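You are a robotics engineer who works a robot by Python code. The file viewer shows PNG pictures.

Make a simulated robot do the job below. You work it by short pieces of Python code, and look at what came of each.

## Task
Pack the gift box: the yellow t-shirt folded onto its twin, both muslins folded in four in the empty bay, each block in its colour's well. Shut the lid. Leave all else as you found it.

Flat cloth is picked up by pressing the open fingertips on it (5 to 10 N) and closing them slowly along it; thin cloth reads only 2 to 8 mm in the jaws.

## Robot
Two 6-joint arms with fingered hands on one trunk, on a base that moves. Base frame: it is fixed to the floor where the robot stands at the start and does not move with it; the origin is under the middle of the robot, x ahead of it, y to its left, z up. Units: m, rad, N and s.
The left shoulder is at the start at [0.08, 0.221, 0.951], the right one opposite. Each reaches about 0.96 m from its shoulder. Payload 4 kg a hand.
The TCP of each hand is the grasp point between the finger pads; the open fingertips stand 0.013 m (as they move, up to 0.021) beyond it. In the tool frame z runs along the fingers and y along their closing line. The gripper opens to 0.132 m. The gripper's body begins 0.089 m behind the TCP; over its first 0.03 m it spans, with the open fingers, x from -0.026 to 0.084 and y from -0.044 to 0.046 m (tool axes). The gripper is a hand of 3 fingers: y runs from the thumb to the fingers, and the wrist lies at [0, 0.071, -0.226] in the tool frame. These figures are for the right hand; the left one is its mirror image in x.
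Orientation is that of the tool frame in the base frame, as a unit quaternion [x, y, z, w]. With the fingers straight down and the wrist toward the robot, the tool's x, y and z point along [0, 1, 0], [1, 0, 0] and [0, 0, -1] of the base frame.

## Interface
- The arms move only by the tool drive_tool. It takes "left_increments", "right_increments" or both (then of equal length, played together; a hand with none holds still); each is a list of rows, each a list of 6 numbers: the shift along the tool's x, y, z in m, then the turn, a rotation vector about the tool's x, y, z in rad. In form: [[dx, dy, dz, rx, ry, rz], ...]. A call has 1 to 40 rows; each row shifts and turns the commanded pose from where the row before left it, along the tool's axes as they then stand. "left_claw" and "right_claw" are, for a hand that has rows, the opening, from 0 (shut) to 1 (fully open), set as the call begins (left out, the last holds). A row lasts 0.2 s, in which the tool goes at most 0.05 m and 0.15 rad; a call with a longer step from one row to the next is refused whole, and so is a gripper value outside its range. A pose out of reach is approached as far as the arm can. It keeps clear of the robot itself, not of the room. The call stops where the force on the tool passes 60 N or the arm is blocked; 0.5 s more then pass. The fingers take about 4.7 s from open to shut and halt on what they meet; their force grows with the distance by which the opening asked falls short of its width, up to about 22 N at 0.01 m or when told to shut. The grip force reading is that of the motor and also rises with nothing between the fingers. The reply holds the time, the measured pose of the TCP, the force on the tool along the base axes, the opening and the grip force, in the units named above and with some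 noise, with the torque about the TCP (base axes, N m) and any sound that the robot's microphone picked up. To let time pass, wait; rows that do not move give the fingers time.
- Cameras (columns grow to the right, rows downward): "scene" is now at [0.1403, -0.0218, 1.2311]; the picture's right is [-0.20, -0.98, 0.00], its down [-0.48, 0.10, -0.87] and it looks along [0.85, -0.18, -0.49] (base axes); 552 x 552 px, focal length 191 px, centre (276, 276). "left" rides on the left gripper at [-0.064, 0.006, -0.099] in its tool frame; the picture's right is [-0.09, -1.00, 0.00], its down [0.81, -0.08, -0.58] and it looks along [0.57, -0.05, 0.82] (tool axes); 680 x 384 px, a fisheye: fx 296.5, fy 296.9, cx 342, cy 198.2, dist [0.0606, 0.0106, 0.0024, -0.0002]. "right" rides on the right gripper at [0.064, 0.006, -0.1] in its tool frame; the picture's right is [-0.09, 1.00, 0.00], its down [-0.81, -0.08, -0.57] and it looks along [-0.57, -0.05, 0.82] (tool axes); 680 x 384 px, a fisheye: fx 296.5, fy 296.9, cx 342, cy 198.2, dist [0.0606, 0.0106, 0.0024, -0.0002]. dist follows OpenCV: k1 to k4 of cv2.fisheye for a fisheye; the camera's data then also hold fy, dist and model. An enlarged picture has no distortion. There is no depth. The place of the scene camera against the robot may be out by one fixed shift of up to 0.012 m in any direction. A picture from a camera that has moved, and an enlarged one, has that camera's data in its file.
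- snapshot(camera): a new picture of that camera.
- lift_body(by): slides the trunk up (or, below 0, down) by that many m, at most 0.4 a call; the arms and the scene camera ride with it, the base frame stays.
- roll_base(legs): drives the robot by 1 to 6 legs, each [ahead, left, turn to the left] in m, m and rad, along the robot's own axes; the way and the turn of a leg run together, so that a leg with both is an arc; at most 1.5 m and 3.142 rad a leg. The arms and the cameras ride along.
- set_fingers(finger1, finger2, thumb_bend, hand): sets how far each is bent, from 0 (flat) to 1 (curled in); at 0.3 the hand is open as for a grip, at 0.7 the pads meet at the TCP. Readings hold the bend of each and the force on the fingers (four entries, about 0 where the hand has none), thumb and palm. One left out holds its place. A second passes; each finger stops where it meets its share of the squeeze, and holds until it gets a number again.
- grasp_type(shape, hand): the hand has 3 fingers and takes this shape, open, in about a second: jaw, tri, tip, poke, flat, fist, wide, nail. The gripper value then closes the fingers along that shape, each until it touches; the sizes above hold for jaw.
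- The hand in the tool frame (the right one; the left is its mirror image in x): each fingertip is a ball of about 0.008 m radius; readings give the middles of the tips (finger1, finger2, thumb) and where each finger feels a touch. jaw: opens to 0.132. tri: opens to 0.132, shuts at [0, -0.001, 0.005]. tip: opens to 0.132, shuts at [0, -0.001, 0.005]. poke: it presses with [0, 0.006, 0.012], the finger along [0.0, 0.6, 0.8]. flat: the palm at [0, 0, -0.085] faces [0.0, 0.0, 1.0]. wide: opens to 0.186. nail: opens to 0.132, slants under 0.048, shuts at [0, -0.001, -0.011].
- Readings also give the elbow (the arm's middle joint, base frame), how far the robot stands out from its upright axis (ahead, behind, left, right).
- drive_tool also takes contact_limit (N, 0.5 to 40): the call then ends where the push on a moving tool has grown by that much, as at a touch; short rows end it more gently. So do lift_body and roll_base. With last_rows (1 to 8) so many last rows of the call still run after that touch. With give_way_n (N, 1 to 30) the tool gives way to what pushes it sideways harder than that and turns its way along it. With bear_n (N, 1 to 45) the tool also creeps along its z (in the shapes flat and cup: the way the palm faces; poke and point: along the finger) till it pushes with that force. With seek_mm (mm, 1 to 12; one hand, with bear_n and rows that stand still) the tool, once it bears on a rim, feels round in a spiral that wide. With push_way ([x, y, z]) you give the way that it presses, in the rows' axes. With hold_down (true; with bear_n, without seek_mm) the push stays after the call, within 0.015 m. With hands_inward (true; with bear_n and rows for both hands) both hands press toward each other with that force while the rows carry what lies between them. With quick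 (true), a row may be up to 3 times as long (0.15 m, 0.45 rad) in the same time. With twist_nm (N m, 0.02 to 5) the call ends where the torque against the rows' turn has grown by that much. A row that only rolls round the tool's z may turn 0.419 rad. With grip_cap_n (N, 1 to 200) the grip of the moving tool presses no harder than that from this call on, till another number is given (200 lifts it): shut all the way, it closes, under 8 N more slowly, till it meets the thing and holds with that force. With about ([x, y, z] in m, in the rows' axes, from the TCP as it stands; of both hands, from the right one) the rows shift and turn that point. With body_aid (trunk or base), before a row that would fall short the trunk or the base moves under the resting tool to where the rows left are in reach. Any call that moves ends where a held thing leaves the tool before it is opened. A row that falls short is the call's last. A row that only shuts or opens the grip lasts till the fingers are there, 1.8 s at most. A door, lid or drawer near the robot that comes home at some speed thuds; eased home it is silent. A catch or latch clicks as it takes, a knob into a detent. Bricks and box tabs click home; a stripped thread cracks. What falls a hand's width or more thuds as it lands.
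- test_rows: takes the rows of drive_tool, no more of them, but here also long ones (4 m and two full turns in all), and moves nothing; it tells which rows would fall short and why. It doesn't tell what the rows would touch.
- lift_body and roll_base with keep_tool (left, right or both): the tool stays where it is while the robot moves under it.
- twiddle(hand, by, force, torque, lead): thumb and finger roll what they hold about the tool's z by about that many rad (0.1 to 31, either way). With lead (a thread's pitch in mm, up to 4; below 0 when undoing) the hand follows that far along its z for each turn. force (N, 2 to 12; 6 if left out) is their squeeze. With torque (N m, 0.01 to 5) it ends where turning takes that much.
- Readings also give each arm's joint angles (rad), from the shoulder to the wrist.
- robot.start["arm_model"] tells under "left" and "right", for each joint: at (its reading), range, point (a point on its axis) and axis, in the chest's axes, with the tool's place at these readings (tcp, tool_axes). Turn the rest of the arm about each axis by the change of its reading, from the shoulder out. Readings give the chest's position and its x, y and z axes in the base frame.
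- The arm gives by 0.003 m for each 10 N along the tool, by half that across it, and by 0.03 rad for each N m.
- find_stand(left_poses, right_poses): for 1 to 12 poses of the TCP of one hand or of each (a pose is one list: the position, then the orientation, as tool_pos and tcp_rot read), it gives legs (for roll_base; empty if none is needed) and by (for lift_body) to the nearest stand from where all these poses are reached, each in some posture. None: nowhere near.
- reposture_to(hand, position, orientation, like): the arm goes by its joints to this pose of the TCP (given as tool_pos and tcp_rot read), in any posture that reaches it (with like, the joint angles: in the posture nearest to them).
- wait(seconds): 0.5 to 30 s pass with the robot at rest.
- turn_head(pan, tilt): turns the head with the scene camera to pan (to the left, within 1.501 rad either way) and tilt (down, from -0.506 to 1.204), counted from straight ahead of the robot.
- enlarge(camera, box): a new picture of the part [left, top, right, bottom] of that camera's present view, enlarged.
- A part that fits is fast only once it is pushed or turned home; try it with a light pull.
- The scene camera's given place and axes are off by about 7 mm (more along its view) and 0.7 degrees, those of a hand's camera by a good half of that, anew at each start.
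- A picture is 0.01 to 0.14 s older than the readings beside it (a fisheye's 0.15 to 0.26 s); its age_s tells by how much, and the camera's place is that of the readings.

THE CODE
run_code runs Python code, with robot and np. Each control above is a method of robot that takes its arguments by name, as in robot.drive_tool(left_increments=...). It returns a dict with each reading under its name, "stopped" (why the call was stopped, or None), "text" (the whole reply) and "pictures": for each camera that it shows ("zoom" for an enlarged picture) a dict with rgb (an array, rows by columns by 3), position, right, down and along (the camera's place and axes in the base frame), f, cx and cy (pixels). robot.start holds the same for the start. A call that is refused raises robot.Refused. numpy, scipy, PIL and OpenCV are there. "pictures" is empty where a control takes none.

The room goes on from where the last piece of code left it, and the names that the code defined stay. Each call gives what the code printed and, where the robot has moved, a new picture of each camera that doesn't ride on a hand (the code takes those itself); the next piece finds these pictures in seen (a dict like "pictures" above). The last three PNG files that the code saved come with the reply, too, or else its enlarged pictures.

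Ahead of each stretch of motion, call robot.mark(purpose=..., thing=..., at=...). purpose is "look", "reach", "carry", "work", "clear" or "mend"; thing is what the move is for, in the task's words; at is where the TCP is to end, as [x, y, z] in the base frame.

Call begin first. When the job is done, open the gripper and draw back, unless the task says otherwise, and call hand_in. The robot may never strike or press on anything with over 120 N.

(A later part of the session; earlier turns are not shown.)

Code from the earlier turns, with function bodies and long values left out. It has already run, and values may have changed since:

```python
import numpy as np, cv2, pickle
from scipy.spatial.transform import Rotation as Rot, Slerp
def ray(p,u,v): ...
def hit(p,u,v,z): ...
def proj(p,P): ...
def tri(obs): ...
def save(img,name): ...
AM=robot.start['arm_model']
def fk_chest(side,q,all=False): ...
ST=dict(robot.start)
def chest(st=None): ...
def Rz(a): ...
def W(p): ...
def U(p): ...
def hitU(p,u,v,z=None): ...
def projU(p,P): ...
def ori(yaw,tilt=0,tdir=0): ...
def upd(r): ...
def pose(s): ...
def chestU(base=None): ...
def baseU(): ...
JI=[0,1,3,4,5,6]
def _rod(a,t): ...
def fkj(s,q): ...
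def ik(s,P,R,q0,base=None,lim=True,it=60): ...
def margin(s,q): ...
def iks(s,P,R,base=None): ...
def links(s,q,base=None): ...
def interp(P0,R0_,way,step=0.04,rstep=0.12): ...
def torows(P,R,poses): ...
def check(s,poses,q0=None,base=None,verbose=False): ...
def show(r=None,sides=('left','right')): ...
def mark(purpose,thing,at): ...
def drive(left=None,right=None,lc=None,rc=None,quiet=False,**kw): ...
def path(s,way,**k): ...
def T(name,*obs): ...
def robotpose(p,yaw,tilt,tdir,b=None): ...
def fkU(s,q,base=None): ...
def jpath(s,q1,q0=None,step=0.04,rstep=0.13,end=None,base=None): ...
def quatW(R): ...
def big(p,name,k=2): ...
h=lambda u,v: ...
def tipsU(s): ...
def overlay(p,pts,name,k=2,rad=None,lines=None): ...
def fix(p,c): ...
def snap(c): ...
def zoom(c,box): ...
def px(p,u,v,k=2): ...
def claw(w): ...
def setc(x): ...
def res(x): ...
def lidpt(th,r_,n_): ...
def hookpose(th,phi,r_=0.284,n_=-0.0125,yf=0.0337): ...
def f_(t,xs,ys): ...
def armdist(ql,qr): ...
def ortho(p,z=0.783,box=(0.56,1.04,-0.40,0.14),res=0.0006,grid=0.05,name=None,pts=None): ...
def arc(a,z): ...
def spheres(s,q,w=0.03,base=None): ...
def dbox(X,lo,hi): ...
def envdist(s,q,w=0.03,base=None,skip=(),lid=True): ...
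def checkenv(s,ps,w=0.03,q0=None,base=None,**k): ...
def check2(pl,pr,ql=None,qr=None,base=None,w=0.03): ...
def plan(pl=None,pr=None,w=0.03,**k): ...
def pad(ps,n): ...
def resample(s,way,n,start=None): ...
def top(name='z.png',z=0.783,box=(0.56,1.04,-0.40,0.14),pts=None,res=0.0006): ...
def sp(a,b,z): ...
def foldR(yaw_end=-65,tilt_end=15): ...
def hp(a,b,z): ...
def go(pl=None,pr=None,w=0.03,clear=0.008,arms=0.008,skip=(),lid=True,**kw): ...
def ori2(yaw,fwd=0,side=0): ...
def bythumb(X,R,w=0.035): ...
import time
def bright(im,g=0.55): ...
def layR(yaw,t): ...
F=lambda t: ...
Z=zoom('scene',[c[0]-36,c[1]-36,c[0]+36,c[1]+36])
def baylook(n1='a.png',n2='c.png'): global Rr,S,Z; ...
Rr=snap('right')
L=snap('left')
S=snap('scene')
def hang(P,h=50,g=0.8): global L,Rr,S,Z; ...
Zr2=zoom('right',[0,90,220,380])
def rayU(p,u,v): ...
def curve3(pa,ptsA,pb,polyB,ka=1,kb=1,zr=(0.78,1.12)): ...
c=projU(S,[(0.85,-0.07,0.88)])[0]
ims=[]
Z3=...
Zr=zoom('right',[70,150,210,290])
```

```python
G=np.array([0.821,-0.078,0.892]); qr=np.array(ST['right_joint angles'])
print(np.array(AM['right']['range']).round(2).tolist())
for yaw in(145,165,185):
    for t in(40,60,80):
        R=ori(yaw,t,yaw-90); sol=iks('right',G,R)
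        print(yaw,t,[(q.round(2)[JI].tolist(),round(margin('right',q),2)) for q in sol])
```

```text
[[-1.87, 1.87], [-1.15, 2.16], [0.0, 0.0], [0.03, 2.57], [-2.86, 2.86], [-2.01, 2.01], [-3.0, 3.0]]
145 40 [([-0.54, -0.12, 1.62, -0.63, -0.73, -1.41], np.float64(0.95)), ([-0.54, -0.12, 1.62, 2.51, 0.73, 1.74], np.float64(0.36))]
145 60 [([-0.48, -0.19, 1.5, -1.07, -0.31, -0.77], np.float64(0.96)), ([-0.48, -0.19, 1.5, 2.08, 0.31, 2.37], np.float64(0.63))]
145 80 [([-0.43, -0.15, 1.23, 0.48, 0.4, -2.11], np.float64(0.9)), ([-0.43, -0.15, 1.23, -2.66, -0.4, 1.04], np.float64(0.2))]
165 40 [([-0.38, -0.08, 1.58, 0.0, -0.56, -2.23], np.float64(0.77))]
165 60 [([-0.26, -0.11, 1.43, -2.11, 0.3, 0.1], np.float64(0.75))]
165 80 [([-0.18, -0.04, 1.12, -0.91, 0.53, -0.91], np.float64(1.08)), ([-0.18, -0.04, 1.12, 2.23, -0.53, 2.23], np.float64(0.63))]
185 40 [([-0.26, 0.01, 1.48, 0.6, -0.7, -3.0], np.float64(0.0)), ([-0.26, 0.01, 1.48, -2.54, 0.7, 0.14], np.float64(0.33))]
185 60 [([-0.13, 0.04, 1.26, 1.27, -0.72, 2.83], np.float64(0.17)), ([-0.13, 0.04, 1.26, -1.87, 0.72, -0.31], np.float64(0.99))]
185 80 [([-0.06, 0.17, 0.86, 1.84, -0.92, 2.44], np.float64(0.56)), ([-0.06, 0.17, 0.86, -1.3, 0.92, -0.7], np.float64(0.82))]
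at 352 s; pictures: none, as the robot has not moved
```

```python
RG=ori(166,76,76); G=np.array([0.819,-0.078,0.893])+0.004*RG[:,1]
qg,e=ik('right',G,RG,[-0.18,-0.04,0,1.12,2.23,-0.53,2.23]); print(qg.round(2),e)
Pp=G-0.045*RG[:,2]; qp,e=ik('right',Pp,RG,qg); print(Pp.round(3),qp.round(2),e)
pr=jpath('right',qp); plan(None,pr,w=0.02)
for P,R in pr[::2]: print(P.round(3),'z',R[:,2].round(2),'y',R[:,1].round(2))
print('finals')
for P in((0.76,-0.25,1.04),(0.93,-0.25,0.87),(0.82,-0.26,0.80)):
    for yaw,t in((-130,0),(-145,0),(-145,15),(-160,15),(-160,30),(-175,30)):
        q,e=ik('right',np.array(P),ori(yaw,t,yaw+180),[0,0,0,1.6,0.6,-1.2,2.4]); print(P,yaw,t,'e%.3f'%e,q.round(2)[JI],round(margin('right',q),2),envdist('right',q,0.0))
```

```text
[-0.19 -0.08  0.    1.21  2.06 -0.47  2.36] 4.93400656185967e-05
[ 0.805 -0.119  0.904] [-0.05 -0.14  0.    1.31  1.86 -0.57  2.53] 0.0001837358625234018
right n 16 err 0.0 margin 0.47 dq 0.08 q [-0.05 -0.14  0.    1.31  1.86 -0.57  2.53] step 0.026 0.13 [(0.062, 'wrist', 'bL', 15), (0.087, 'cam', 'lid', 0)]
arms (0.103, 'ttip', 'tknu', 8)
[ 0.775 -0.277  0.987] z [-0.    0.09 -1.  ] y [-0.65 -0.76 -0.07]
[ 0.779 -0.232  0.971] z [-0.01  0.28 -0.96] y [-0.67 -0.71 -0.2 ]
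[ 0.781 -0.193  0.96 ] z [-0.03  0.46 -0.89] y [-0.72 -0.63 -0.3 ]
[ 0.782 -0.161  0.954] z [-0.03  0.62 -0.78] y [-0.78 -0.5  -0.37]
[ 0.785 -0.136  0.949] z [-0.02  0.75 -0.66] y [-0.86 -0.35 -0.38]
[ 0.79  -0.121  0.943] z [ 0.02  0.85 -0.52] y [-0.93 -0.18 -0.33]
[ 0.796 -0.114  0.932] z [ 0.09  0.91 -0.4 ] y [-0.97 -0.01 -0.23]
[ 0.802 -0.116  0.915] z [ 0.18  0.94 -0.29] y [-0.98  0.16 -0.09]
finals
(0.76, -0.25, 1.04) -130 0 e0.000 [-0.08 -0.09  2.18  0.47 -1.56  2.48] 0.38 (0.13, 'cam', 'lid')
(0.76, -0.25, 1.04) -145 0 e0.000 [-0.12 -0.12  2.21  0.3  -1.46  2.73] 0.27 (0.136, 'cam', 'lid')
(0.76, -0.25, 1.04) -145 15 e0.000 [-0.02 -0.28  2.28  0.51 -1.17  2.57] 0.29 (0.147, 'cam', 'lid')
(0.76, -0.25, 1.04) -160 15 e0.000 [-0.14 -0.32  2.3   0.19 -1.05  2.93] 0.07 (0.165, 'cam', 'lid')
(0.76, -0.25, 1.04) -160 30 e0.000 [-0.1  -0.48  2.3   0.39 -0.64  2.74] 0.26 (0.179, 'tip', 'lid')
(0.76, -0.25, 1.04) -175 30 e0.167 [-0.34 -0.46  2.32 -0.38 -0.69  3.  ] 0.0 (0.149, 'tip', 'lid')
(0.93, -0.25, 0.87) -130 0 e0.000 [-0.05  0.31  1.19  0.57 -1.05  2.15] 0.85 (0.02, 'wrist', 'lid')
(0.93, -0.25, 0.87) -145 0 e0.000 [-0.08  0.27  1.24  0.41 -0.93  2.47] 0.54 (0.036, 'wrist', 'lid')
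(0.93, -0.25, 0.87) -145 15 e0.000 [-0.01  0.15  1.33  0.73 -0.75  2.2 ] 0.81 (0.045, 'wrist', 'lid')
(0.93, -0.25, 0.87) -160 15 e0.000 [-0.08  0.11  1.38  0.39 -0.58  2.66] 0.34 (0.045, 'cam', 'lid')
(0.93, -0.25, 0.87) -160 30 e0.000 [-0.05  0.01  1.38  1.   -0.33  2.07] 0.93 (0.033, 'cam', 'lid')
(0.93, -0.25, 0.87) -175 30 e0.181 [-0.18  0.    1.43 -0.41 -0.23  3.  ] 0.0 (0.046, 'cam', 'lid')
(0.82, -0.26, 0.8) -130 0 e0.000 [-0.04  0.03  1.34  0.62 -0.96  2.06] 0.95 (0.021, 'mid', 'table')
(0.82, -0.26, 0.8) -145 0 e0.000 [-0.08  0.    1.37  0.47 -0.81  2.39] 0.62 (0.021, 'tmid', 'table')
(0.82, -0.26, 0.8) -145 15 e0.000 [ 0.01 -0.1   1.4   0.9  -0.65  1.97] 1.03 (0.013, 'mid', 'table')
(0.82, -0.26, 0.8) -160 15 e0.000 [-0.08 -0.14  1.44  0.55 -0.41  2.48] 0.52 (0.013, 'mid', 'table')
(0.82, -0.26, 0.8) -160 30 e0.000 [-0.04 -0.21  1.37  1.69 -0.29  1.34] 0.95 (0.005, 'mid', 'table')
(0.82, -0.26, 0.8) -175 30 e0.000 [-0.21 -0.22  1.38  1.18  0.13  2.01] 0.94 (0.005, 'mid', 'table')
at 352 s; pictures: none, as the robot has not moved
```

```python
mark('reach','grey muslin',G)
r=go(None,pr,w=0.022,rc=claw(0.022))
print(tipsU('right'))
Rr=snap('right'); big(Rr,'b.png')
Zr=zoom('right',[240,40,440,240]); save(bright(Zr['rgb'],0.8),'c.png')
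S=snap('scene'); c=projU(S,[(0.83,-0.09,0.89)])[0]; Z3=zoom('scene',[c[0]-18,c[1]-18,c[0]+18,c[1]+18]); save(bright(cv2.resize(Z3['rgb'],None,fx=2,fy=2,interpolation=cv2.INTER_CUBIC),0.7),'a.png')
```

```text
right n 16 err 0.0 margin 0.47 dq 0.08 [(0.062, 'wrist', 'bL', 15), (0.087, 'cam', 'lid', 0)]
arms (0.102, 'ttip', 'tknu', 8)
stopped: None t 356.6 
right P [ 0.8049 -0.1185  0.9043] yaw 166.0 z [ 0.23  0.94 -0.25] w 0.0204 ff 0.0 F [-0.9  0.9  0.6] q [-0.05 -0.14  0.    1.32  1.85 -0.57  2.53]
[[ 0.7872 -0.1109  0.8907]
 [ 0.7893 -0.1057  0.9147]
 [ 0.8251 -0.1199  0.9036]]
at 357 s; pictures: scene, b.png, c.png, a.png
```

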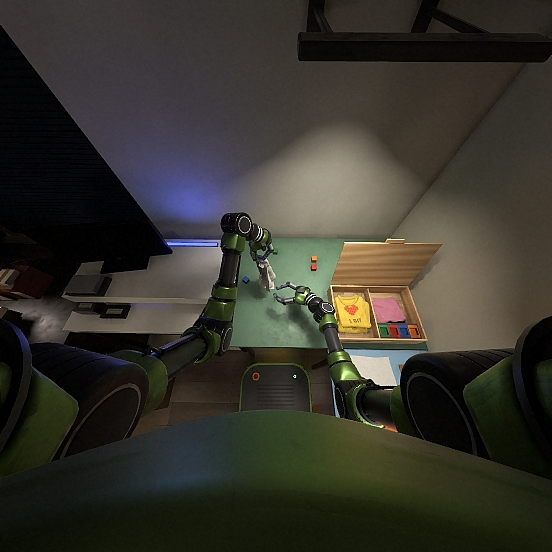

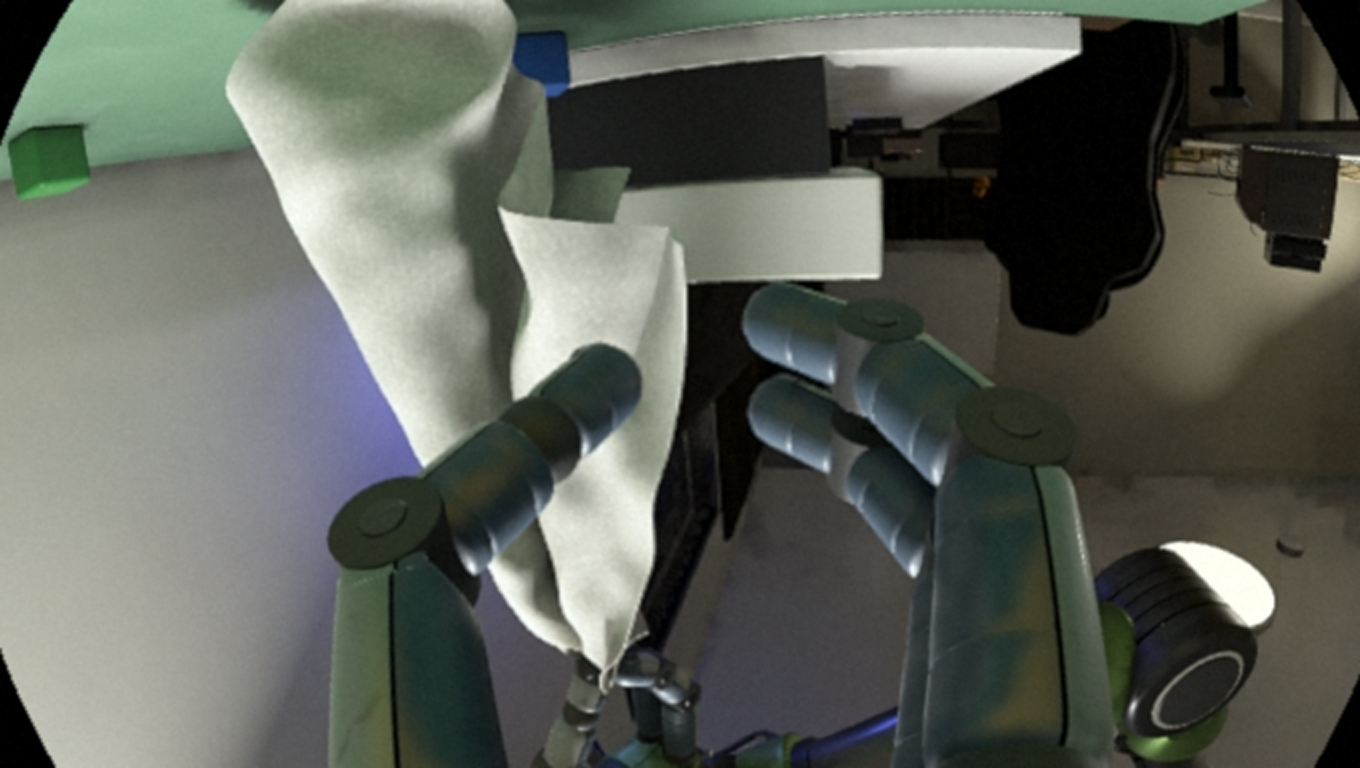

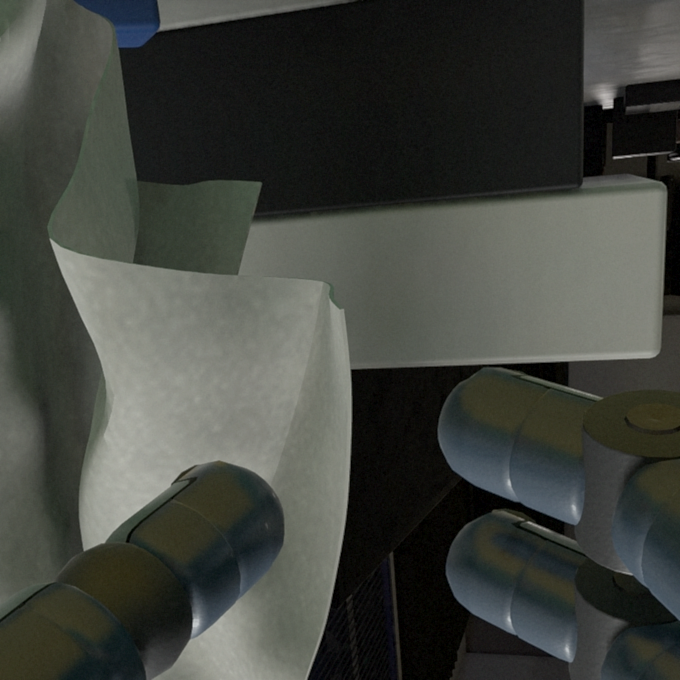

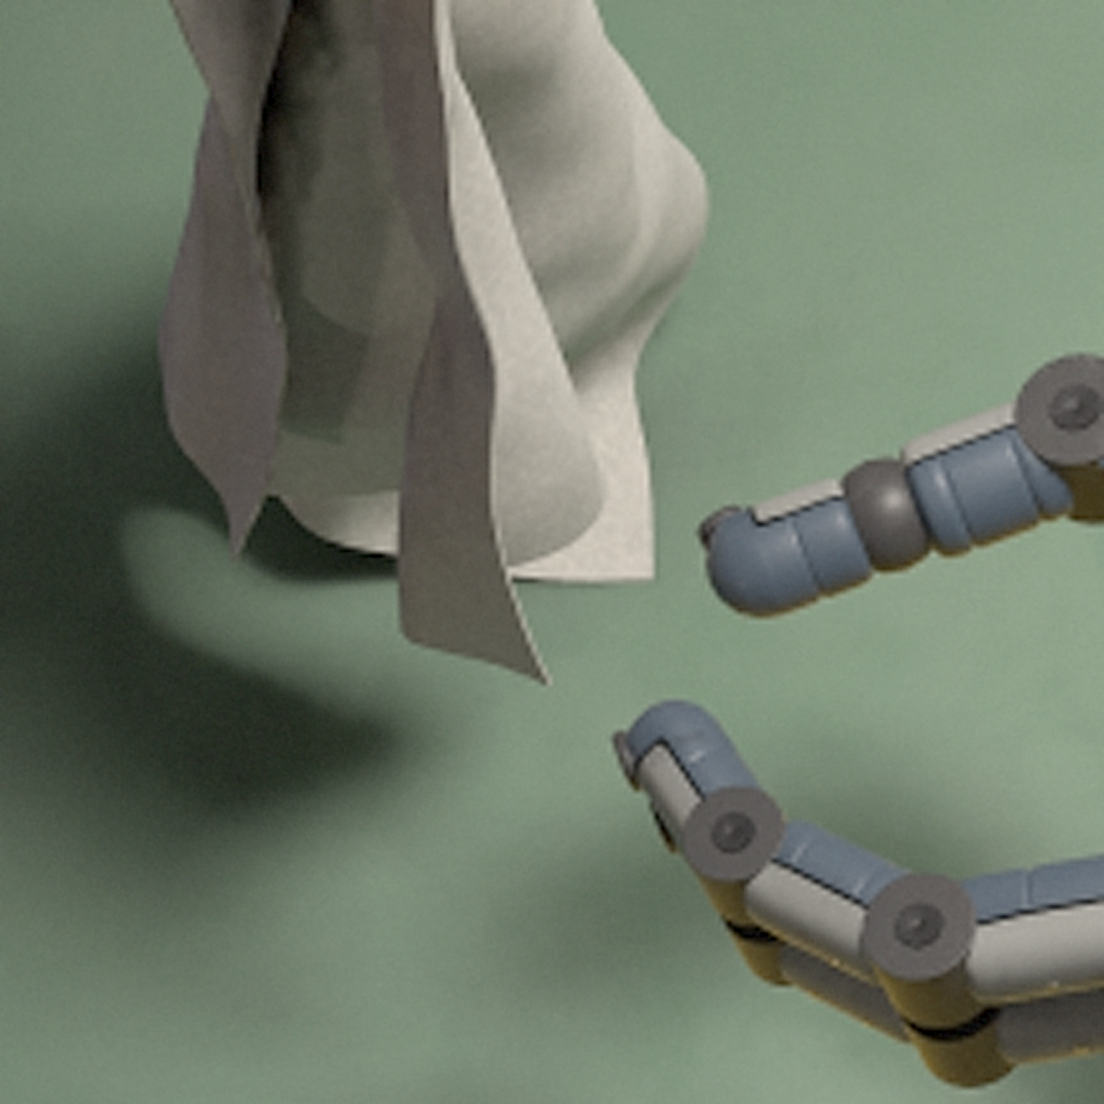

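```python
T('B',px(Z3,550,686),(Zr,343,310)); T('valley',px(Z3,405,638),(Zr,326,283))
E=curve3(Z3,[(530,630),(510,570),(492,480)],Zr,[(343,310),(350,380),(350,480),(340,560),(325,625),(308,678)],ka=2)
P0,R0c=pose('right'); print('tool coords',[(RG.T@(x-G)).round(4) for x in E])
```

```text
B [ 0.8141 -0.0854  0.8786] [0.0003 0.0003]
valley [ 0.8237 -0.0618  0.8762] [0.0001 0.0001]
(530, 630) [ 0.815 -0.083  0.898] miss px 1.0
(510, 570) [ 0.818 -0.08   0.914] miss px 0.5
(492, 480) [ 0.823 -0.078  0.934] miss px 0.4
tool coords [array([-0.004 , -0.0012, -0.0067]), array([-0.0203, -0.0033, -0.0073]), array([-0.0406, -0.0082, -0.0085])]
at 357 s; pictures: none, as the robot has not moved
```

```python
G2=G+0.002*RG[:,2]-0.001*RG[:,1]
pr=path('right',[(G2,RG,5)]); r=go(None,pr,w=0.02)
Z3=zoom('scene',[c[0]-18,c[1]-18,c[0]+18,c[1]+18]); save(bright(cv2.resize(Z3['rgb'],None,fx=2,fy=2,interpolation=cv2.INTER_CUBIC),0.7),'a.png')
r=drive(right=[pose('right')]*4,rc=0); print(ST['right_fingertips'])
Zr=zoom('right',[260,90,430,260]); save(bright(Zr['rgb'],0.8),'c.png')
Z3=zoom('scene',[c[0]-18,c[1]-18,c[0]+18,c[1]+18]); save(bright(cv2.resize(Z3['rgb'],None,fx=2,fy=2,interpolation=cv2.INTER_CUBIC),0.7),'b.png')
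```

```text
right n 5 err 0.0 margin 0.5 dq 0.05 [(0.052, 'cam', 'table', 4)]
arms (0.155, 'ttip', 'tknu', 4)
stopped: None t 358.1 
right P [ 0.817  -0.0758  0.8931] yaw 166.1 z [ 0.23  0.94 -0.24] w 0.0204 ff 0.1 F [-1.6  0.7  0.1] q [-0.19 -0.08  0.    1.21  2.06 -0.47  2.36]
stopped: None t 360.2 
right P [ 0.817  -0.0759  0.8932] yaw 166.1 z [ 0.23  0.94 -0.24] w 0.0 ff 22.3 F [-1.5  0.7  0.4] q [-0.19 -0.08  0.    1.21  2.06 -0.47  2.36]
[[0.0118, 0.0038, 0.0034], [-0.012, 0.0034, 0.0039], [0.0002, -0.0043, 0.0019]]
at 360 s; pictures: scene, a.png, c.png, b.png
```

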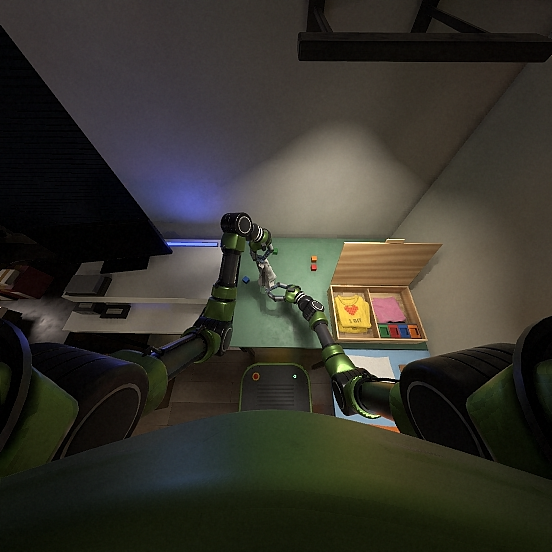

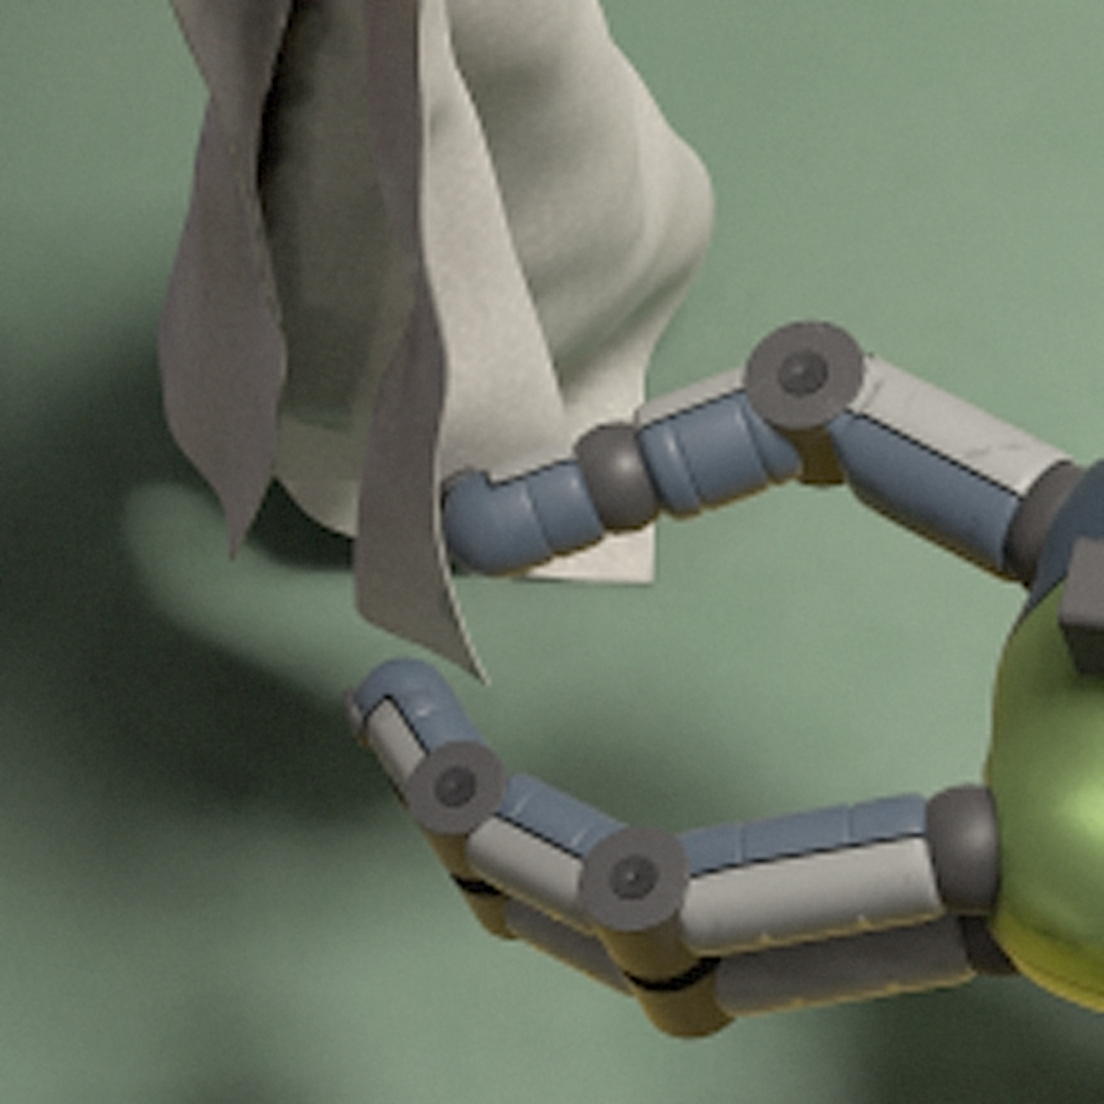

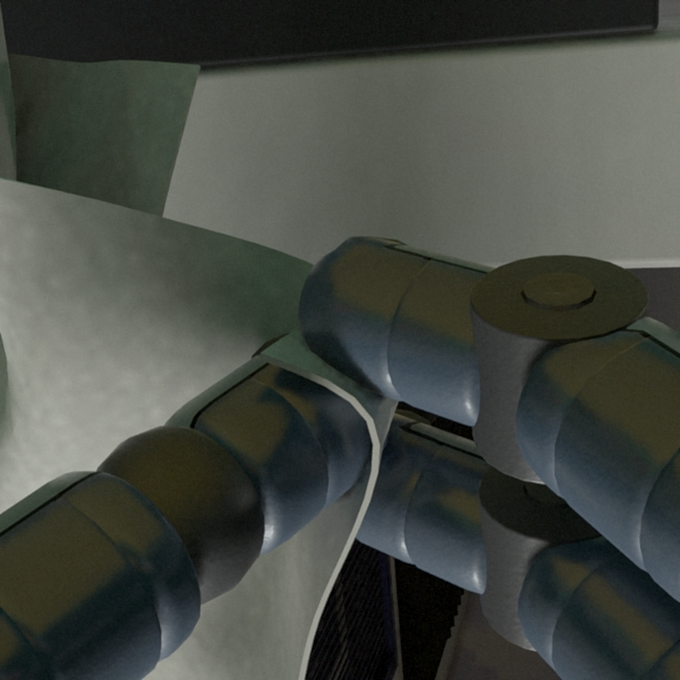

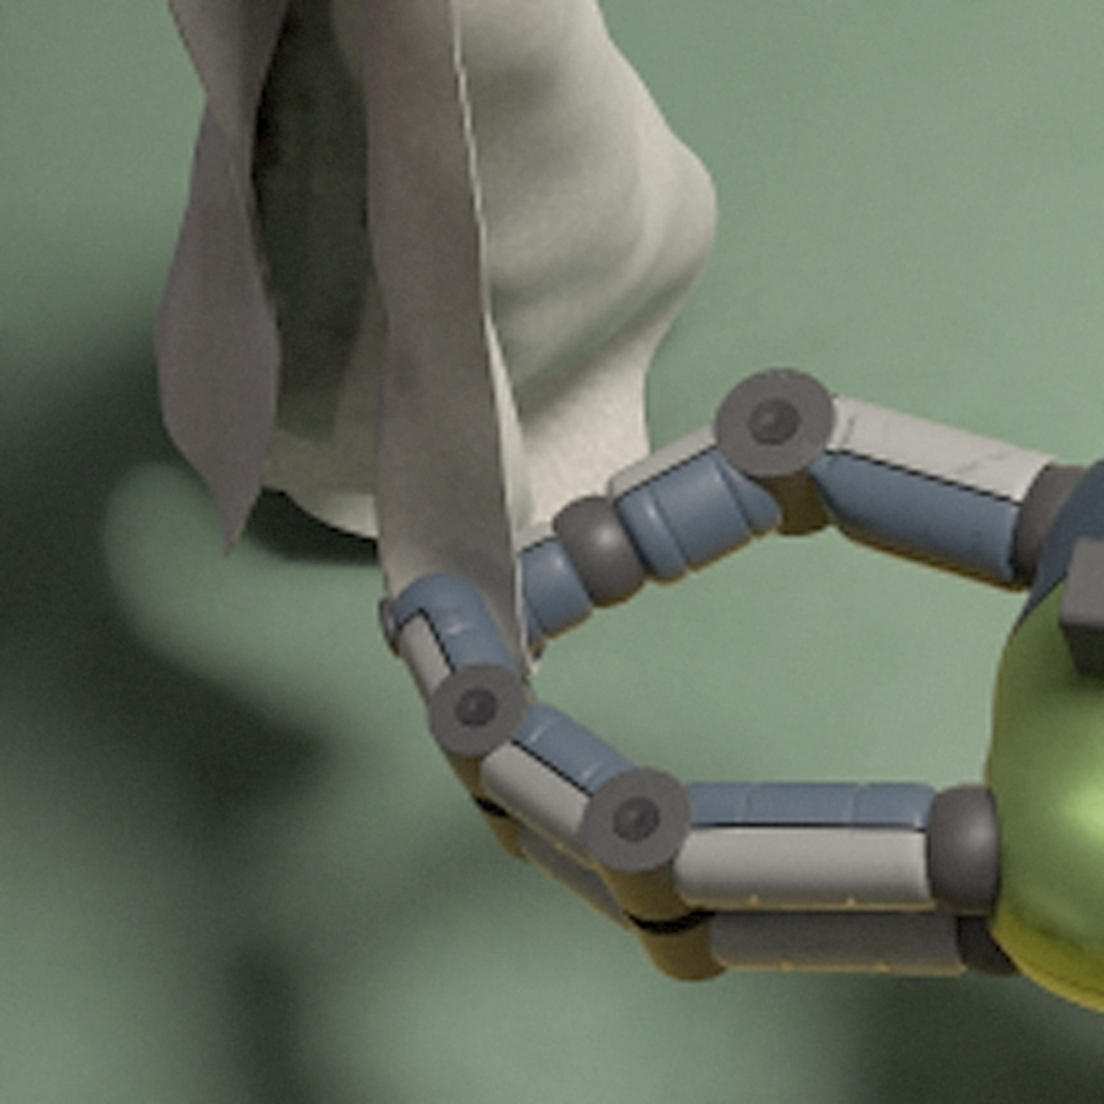

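```python
RL=ori(113); RRf=ori(-142,8,38)
PL1=np.array([0.75,-0.045,1.045]); PR1=PL1+[0,-0.196,0.018]
qf,e=ik('right',PR1,RRf,[0,0,0,1.9,0.5,-1.3,2.5]); print(qf.round(2),e)
n=20; q0=np.array(ST['right_joint angles']); PL0,RL0=pose('left'); PR0,_=pose('right')
pl=resample('left',[(PL1,RL)],n)
a=PR0-PL0; b=PR1-PL1; rv=np.cross(a,b); ang=np.arctan2(np.linalg.norm(rv),a@b); rv/=np.linalg.norm(rv)
pr=[]
for k in range(1,n+1):
    t=k/n; d=Rot.from_rotvec(rv*ang*t).apply(a); d*=((1-t)*np.linalg.norm(a)+t*np.linalg.norm(b)-0.015*np.sin(np.pi*t))/np.linalg.norm(d)
    pr.append((pl[k-1][0]+d,fkU('right',q0+(qf-q0)*t)[1]))
plan(pl,pr,w=0.0)
check('right',pr[::3],verbose=True)
```

```text
[-0.09 -0.19  0.    2.32  0.42 -1.39  2.66] 1.0032260925923648e-06
left n 20 err 0.0001 margin 0.36 dq 0.02 q [-0.28 -0.02  0.    2.13  0.53 -1.62  2.4 ] step 0.008 0.00 [(0.18, 'mid', 'shelf', 19)]
right n 20 err 0.0 margin 0.24 dq 0.13 q [-0.09 -0.19  0.    2.32  0.42 -1.39  2.66] step 0.015 0.11 [(0.053, 'wrist', 'bL', 3), (0.057, 'cam', 'table', 0), (0.093, 'cam', 'lid', 10)]
arms (0.105, 'tknu', 'tknu', 16)
0 [ 0.812 -0.09   0.896] [-0.12 -0.07  0.    1.2   2.   -0.59  2.33] e0.0000 el [ 0.41 -0.33  1.13] wr [ 0.7  -0.29  0.95]
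1 [ 0.796 -0.128  0.91 ] [ 0.04 -0.08  0.    1.28  1.77 -0.88  2.29] e0.0000 el [ 0.41 -0.33  1.13] wr [ 0.71 -0.34  0.97]
2 [ 0.785 -0.161  0.93 ] [ 0.14 -0.09  0.    1.43  1.55 -1.08  2.28] e0.0000 el [ 0.4  -0.33  1.13] wr [ 0.72 -0.37  1.01]
3 [ 0.774 -0.189  0.955] [ 0.18 -0.12  0.    1.64  1.35 -1.21  2.29] e0.0002 el [ 0.39 -0.33  1.13] wr [ 0.72 -0.39  1.07]
4 [ 0.766 -0.212  0.983] [ 0.17 -0.16  0.    1.87  1.13 -1.29  2.34] e0.0001 el [ 0.38 -0.33  1.13] wr [ 0.72 -0.38  1.14]
5 [ 0.758 -0.229  1.015] [ 0.1  -0.19  0.    2.09  0.87 -1.33  2.43] e0.0001 el [ 0.36 -0.33  1.13] wr [ 0.7  -0.36  1.2 ]
6 [ 0.751 -0.24   1.05 ] [-0.03 -0.2   0.    2.27  0.54 -1.37  2.59] e0.0000 el [ 0.36 -0.33  1.13] wr [ 0.68 -0.32  1.26]
at 360 s; pictures: none, as the robot has not moved
```

```python
mark('work','grey muslin',PR1)
r=go(pl,pr,w=0.0); print(ST['left_fingertips'],ST['right_fingertips'])
hang((0.78,-0.14,0.97),50,0.7)
```

```text
left n 20 err 0.0001 margin 0.36 dq 0.02 [(0.18, 'mid', 'shelf', 19)]
right n 20 err 0.0 margin 0.24 dq 0.13 [(0.053, 'wrist', 'bL', 3), (0.057, 'cam', 'table', 0), (0.093, 'cam', 'lid', 10)]
arms (0.105, 'tknu', 'tknu', 16)
stopped: None t 364.8 
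left P [ 0.7497 -0.0444  1.0451] yaw 112.7 z [ 0.  0. -1.] w 0.0 ff 21.7 F [ 0.6 -0.6  0.6] q [-0.28 -0.03  0.    2.14  0.53 -1.62  2.4 ]
right P [ 0.7496 -0.2405  1.0632] yaw -142.0 z [ 0.11  0.08 -0.99] w 0.0 ff 22.2 F [-0.   1.1 -1.1] q [-0.1  -0.2   0.    2.33  0.41 -1.39  2.66]
[[-0.0124, -0.0001, 0.0037], [0.0121, 0.0027, 0.0051], [0.0001, -0.0084, 0.0029]] [[0.0124, 0.0034, 0.0043], [-0.012, 0.0034, 0.0039], [0.0002, -0.0043, 0.0019]]
at 366 s; pictures: scene, a.png, b.png, c.png
```

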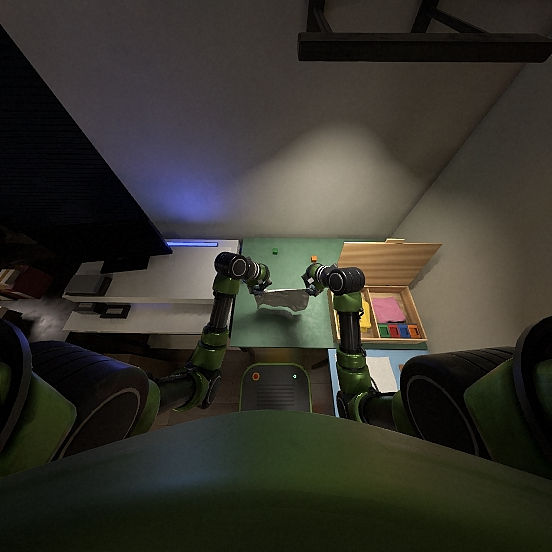

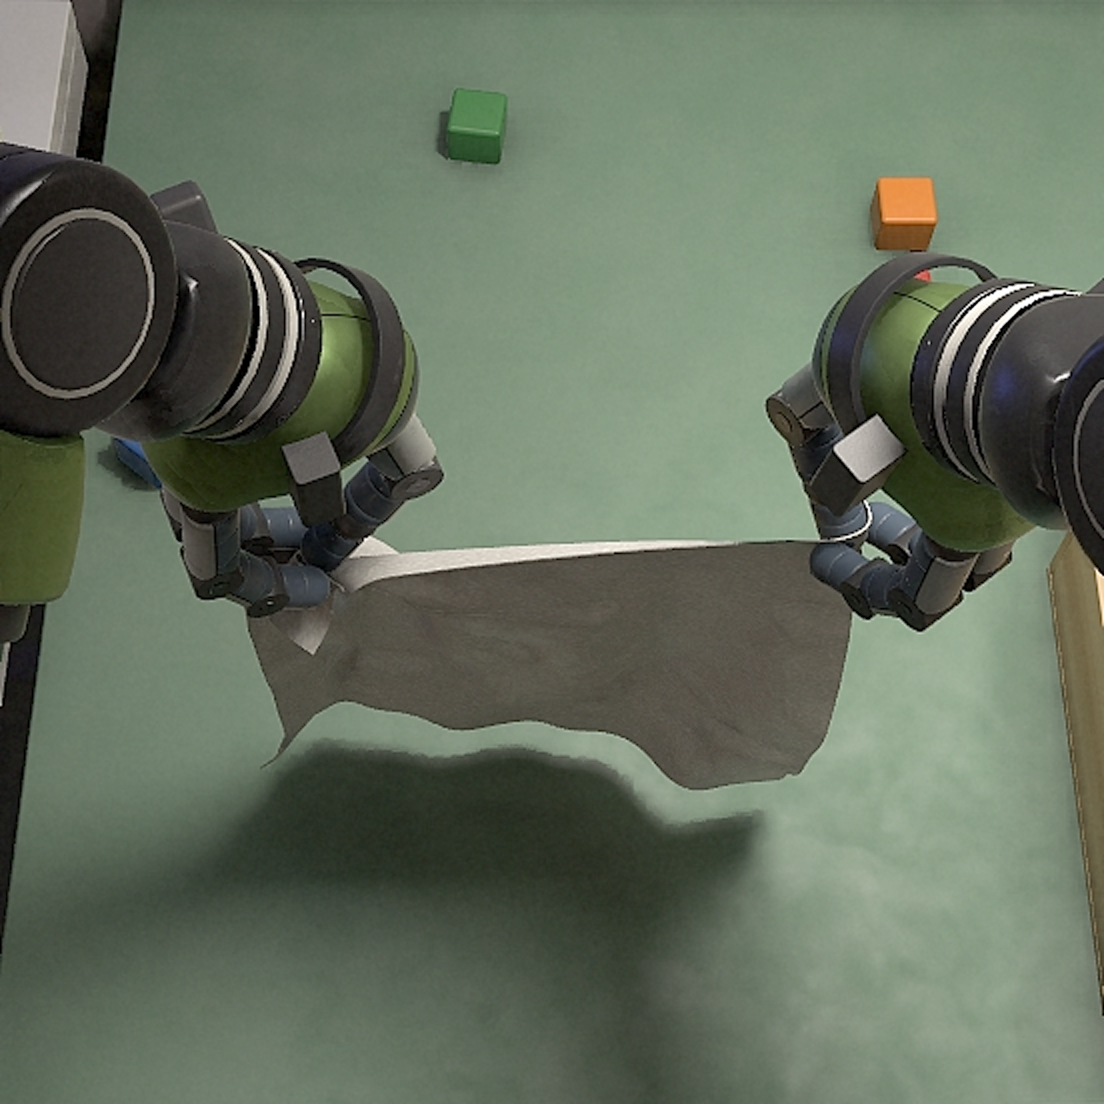

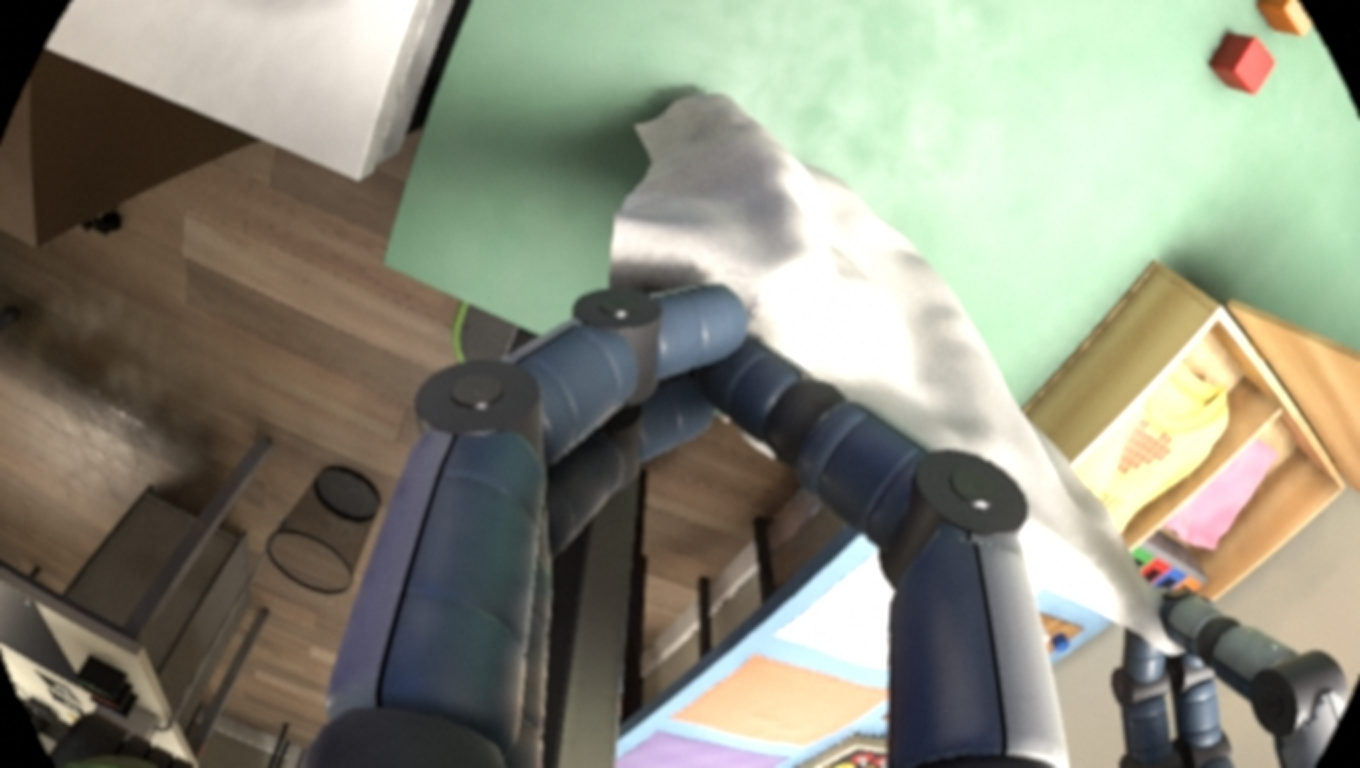

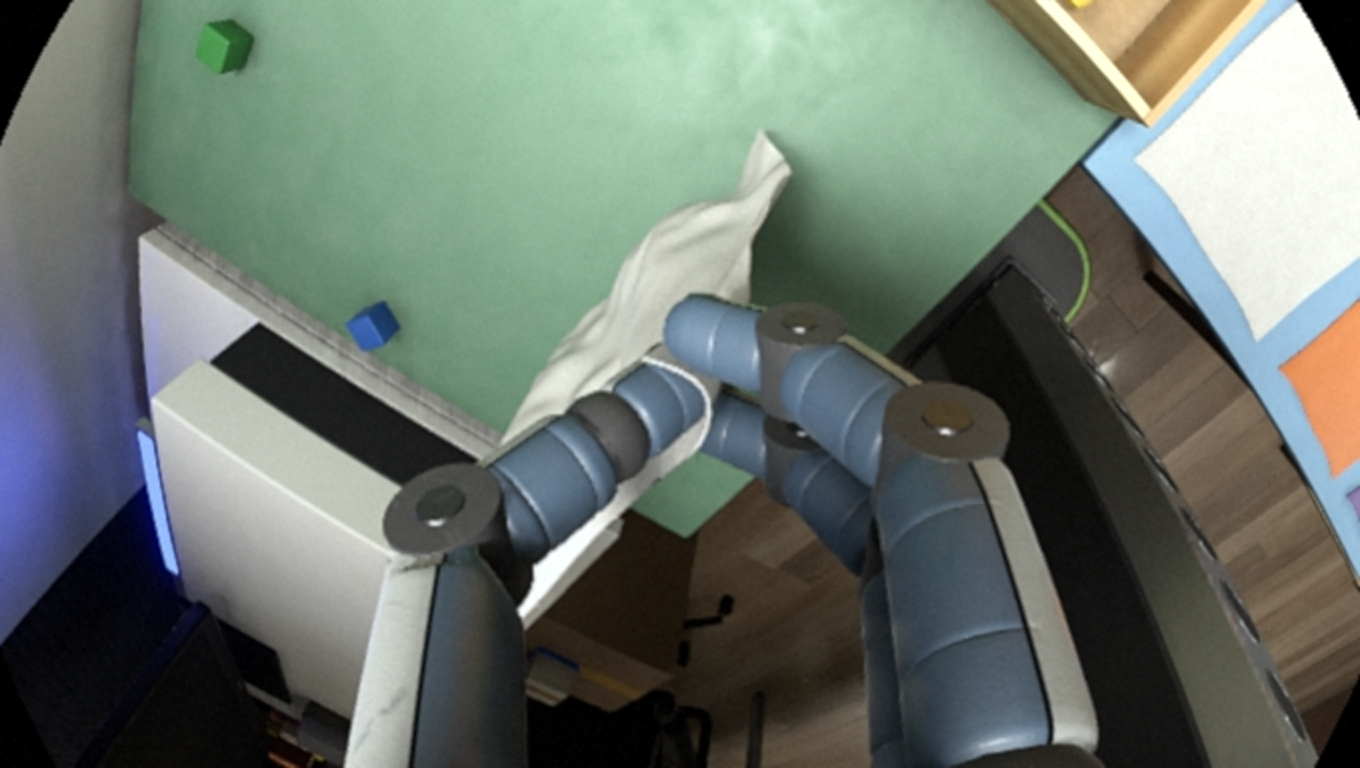

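```python
S=snap('scene'); c=projU(S,[(0.77,-0.125,0.90)])[0]; Z=zoom('scene',[c[0]-34,c[1]-34,c[0]+34,c[1]+34]); save(bright(cv2.resize(Z['rgb'],None,fx=2,fy=2,interpolation=cv2.INTER_CUBIC),0.7),'a.png')
Zl=zoom('left',[280,20,460,200]); save(bright(Zl['rgb'],0.8),'b.png')
Zr=zoom('right',[240,40,420,220]); save(bright(Zr['rgb'],0.8),'c.png')
```

```text
at 367 s; pictures: a.png, b.png, c.png
```

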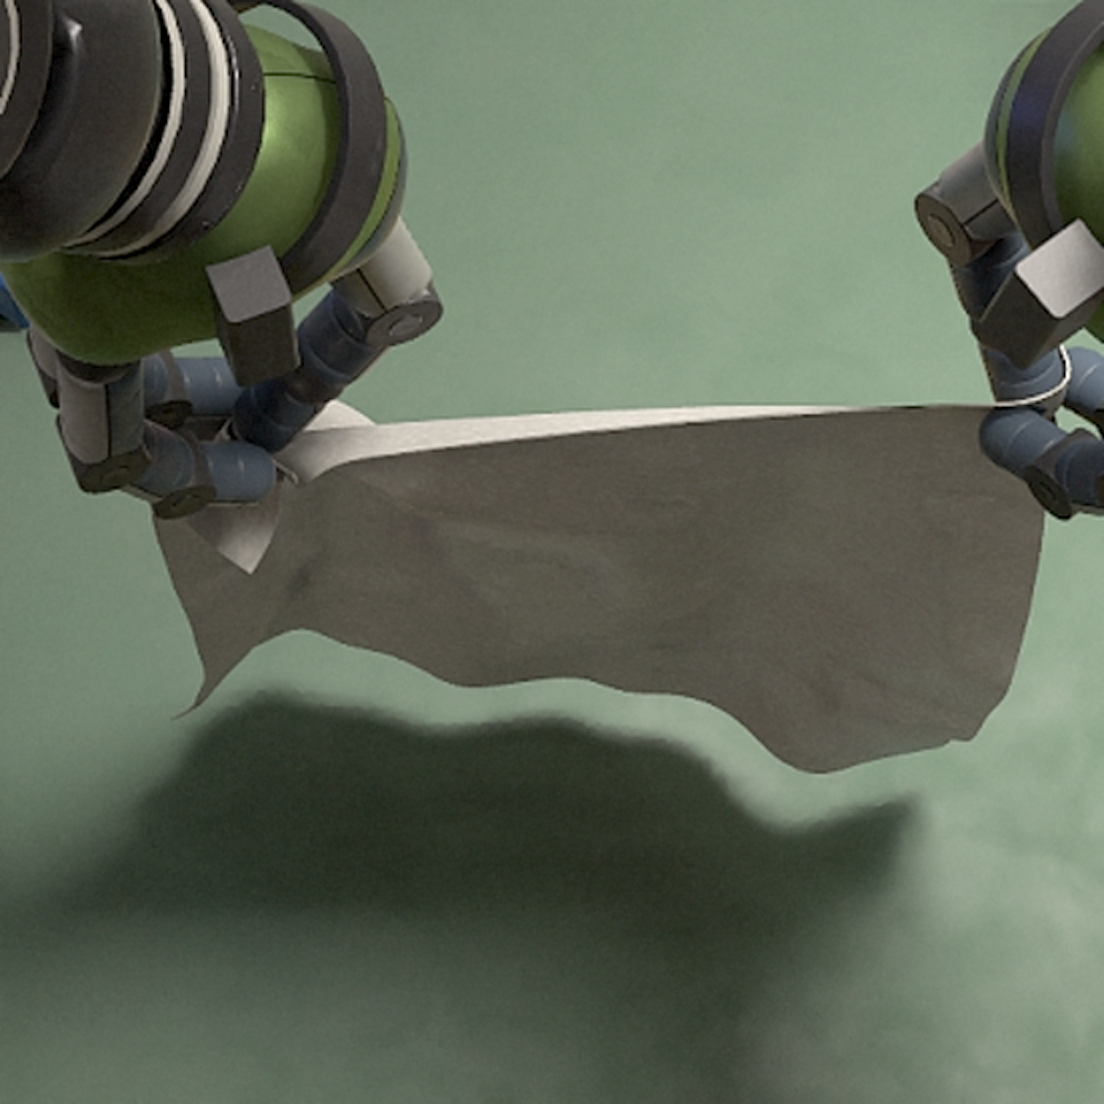

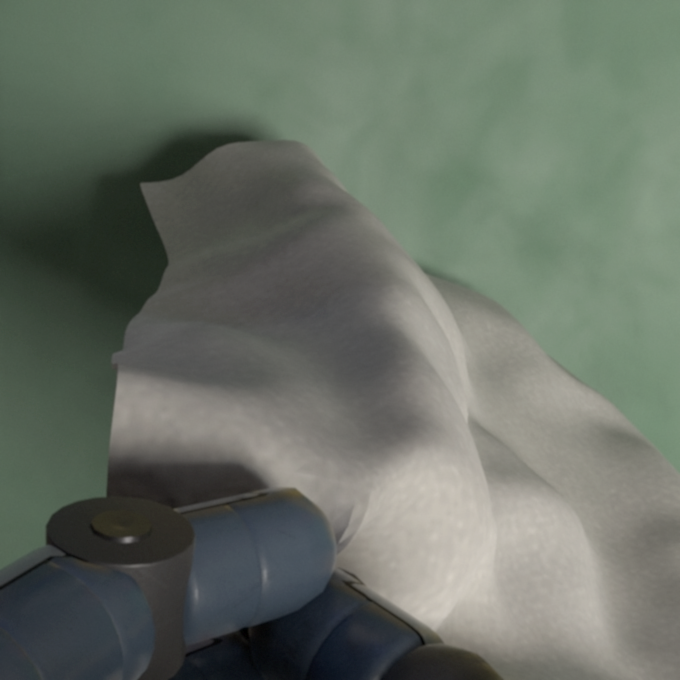

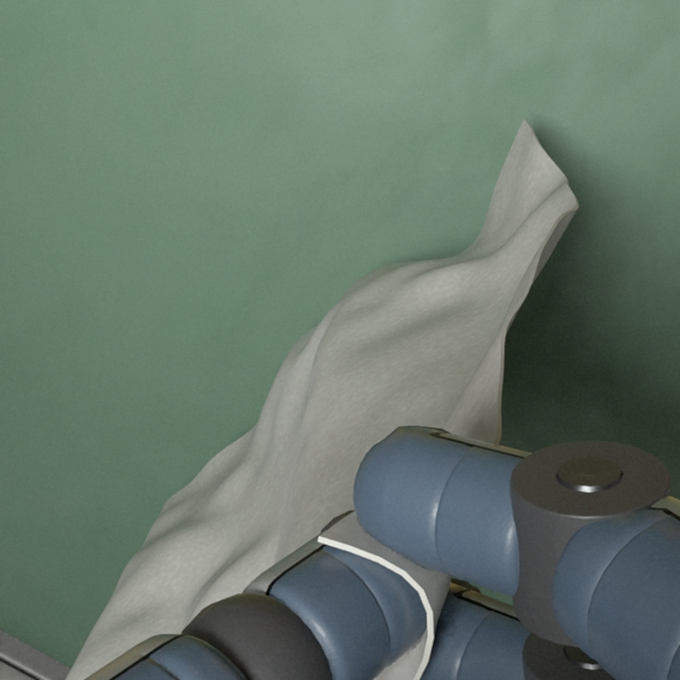

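```python
T('BL',px(Z,172,718),(Zl,139,183)); T('BR',px(Z,952,740),(Zr,524,120))
T('A tip',px(Z,251,573),px(snap('right'),622,520))
```

```text
BL [ 0.7523 -0.0074  0.8202] [0.0008 0.0008]
BR [ 0.7494 -0.2503  0.815 ] [0.0007 0.0007]
A tip [ 0.7205 -0.0568  0.9623] [0.0243 0.0243]
at 367 s; pictures: none, as the robot has not moved
```

```python
mark('work','grey muslin',(0.925,-0.143,0.875))
prof=[(0.755,1.013,3),(0.795,0.998,3),(0.845,0.958,4),(0.895,0.908,5),(0.925,0.868,4)]
wl=[((u,-0.045,z),RL,n) for u,z,n in prof]; wr=[((u,-0.2395,z+0.014),RRf,n) for u,z,n in prof]
pl=path('left',wl); pr=path('right',wr)
r=go(pl,pr,w=0.0)
Z=top('a.png',0.783,(0.66,1.06,-0.36,0.12),res=0.0005)
L=snap('left'); big(L,'b.png'); Rr=snap('right'); big(Rr,'c.png')
```

```text
left n 19 err 0.0 margin 0.41 dq 0.08 [(0.089, 'tmid', 'table', 18), (0.116, 'knu', 'shelf', 14)]
right n 19 err 0.0 margin 0.28 dq 0.06 [(0.045, 'wrist', 'lid', 18)]
arms (0.107, 'tknu', 'tknu', 2)
stopped: None t 371.6 
left P [ 0.9263 -0.0448  0.8683] yaw 113.1 z [ 0.01  0.   -1.  ] w 0.0 ff 22.3 F [-0.4 -0.   1.2] q [-0.19  0.38  0.    1.09  0.63 -1.12  1.97]
right P [ 0.9256 -0.2397  0.882 ] yaw -142.0 z [ 0.11  0.09 -0.99] w 0.0 ff 22.6 F [-0.3  0.8 -0.1] q [-0.06  0.19  0.    1.37  0.57 -0.89  2.33]
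at 372 s; pictures: scene, a.png, b.png, c.png
```

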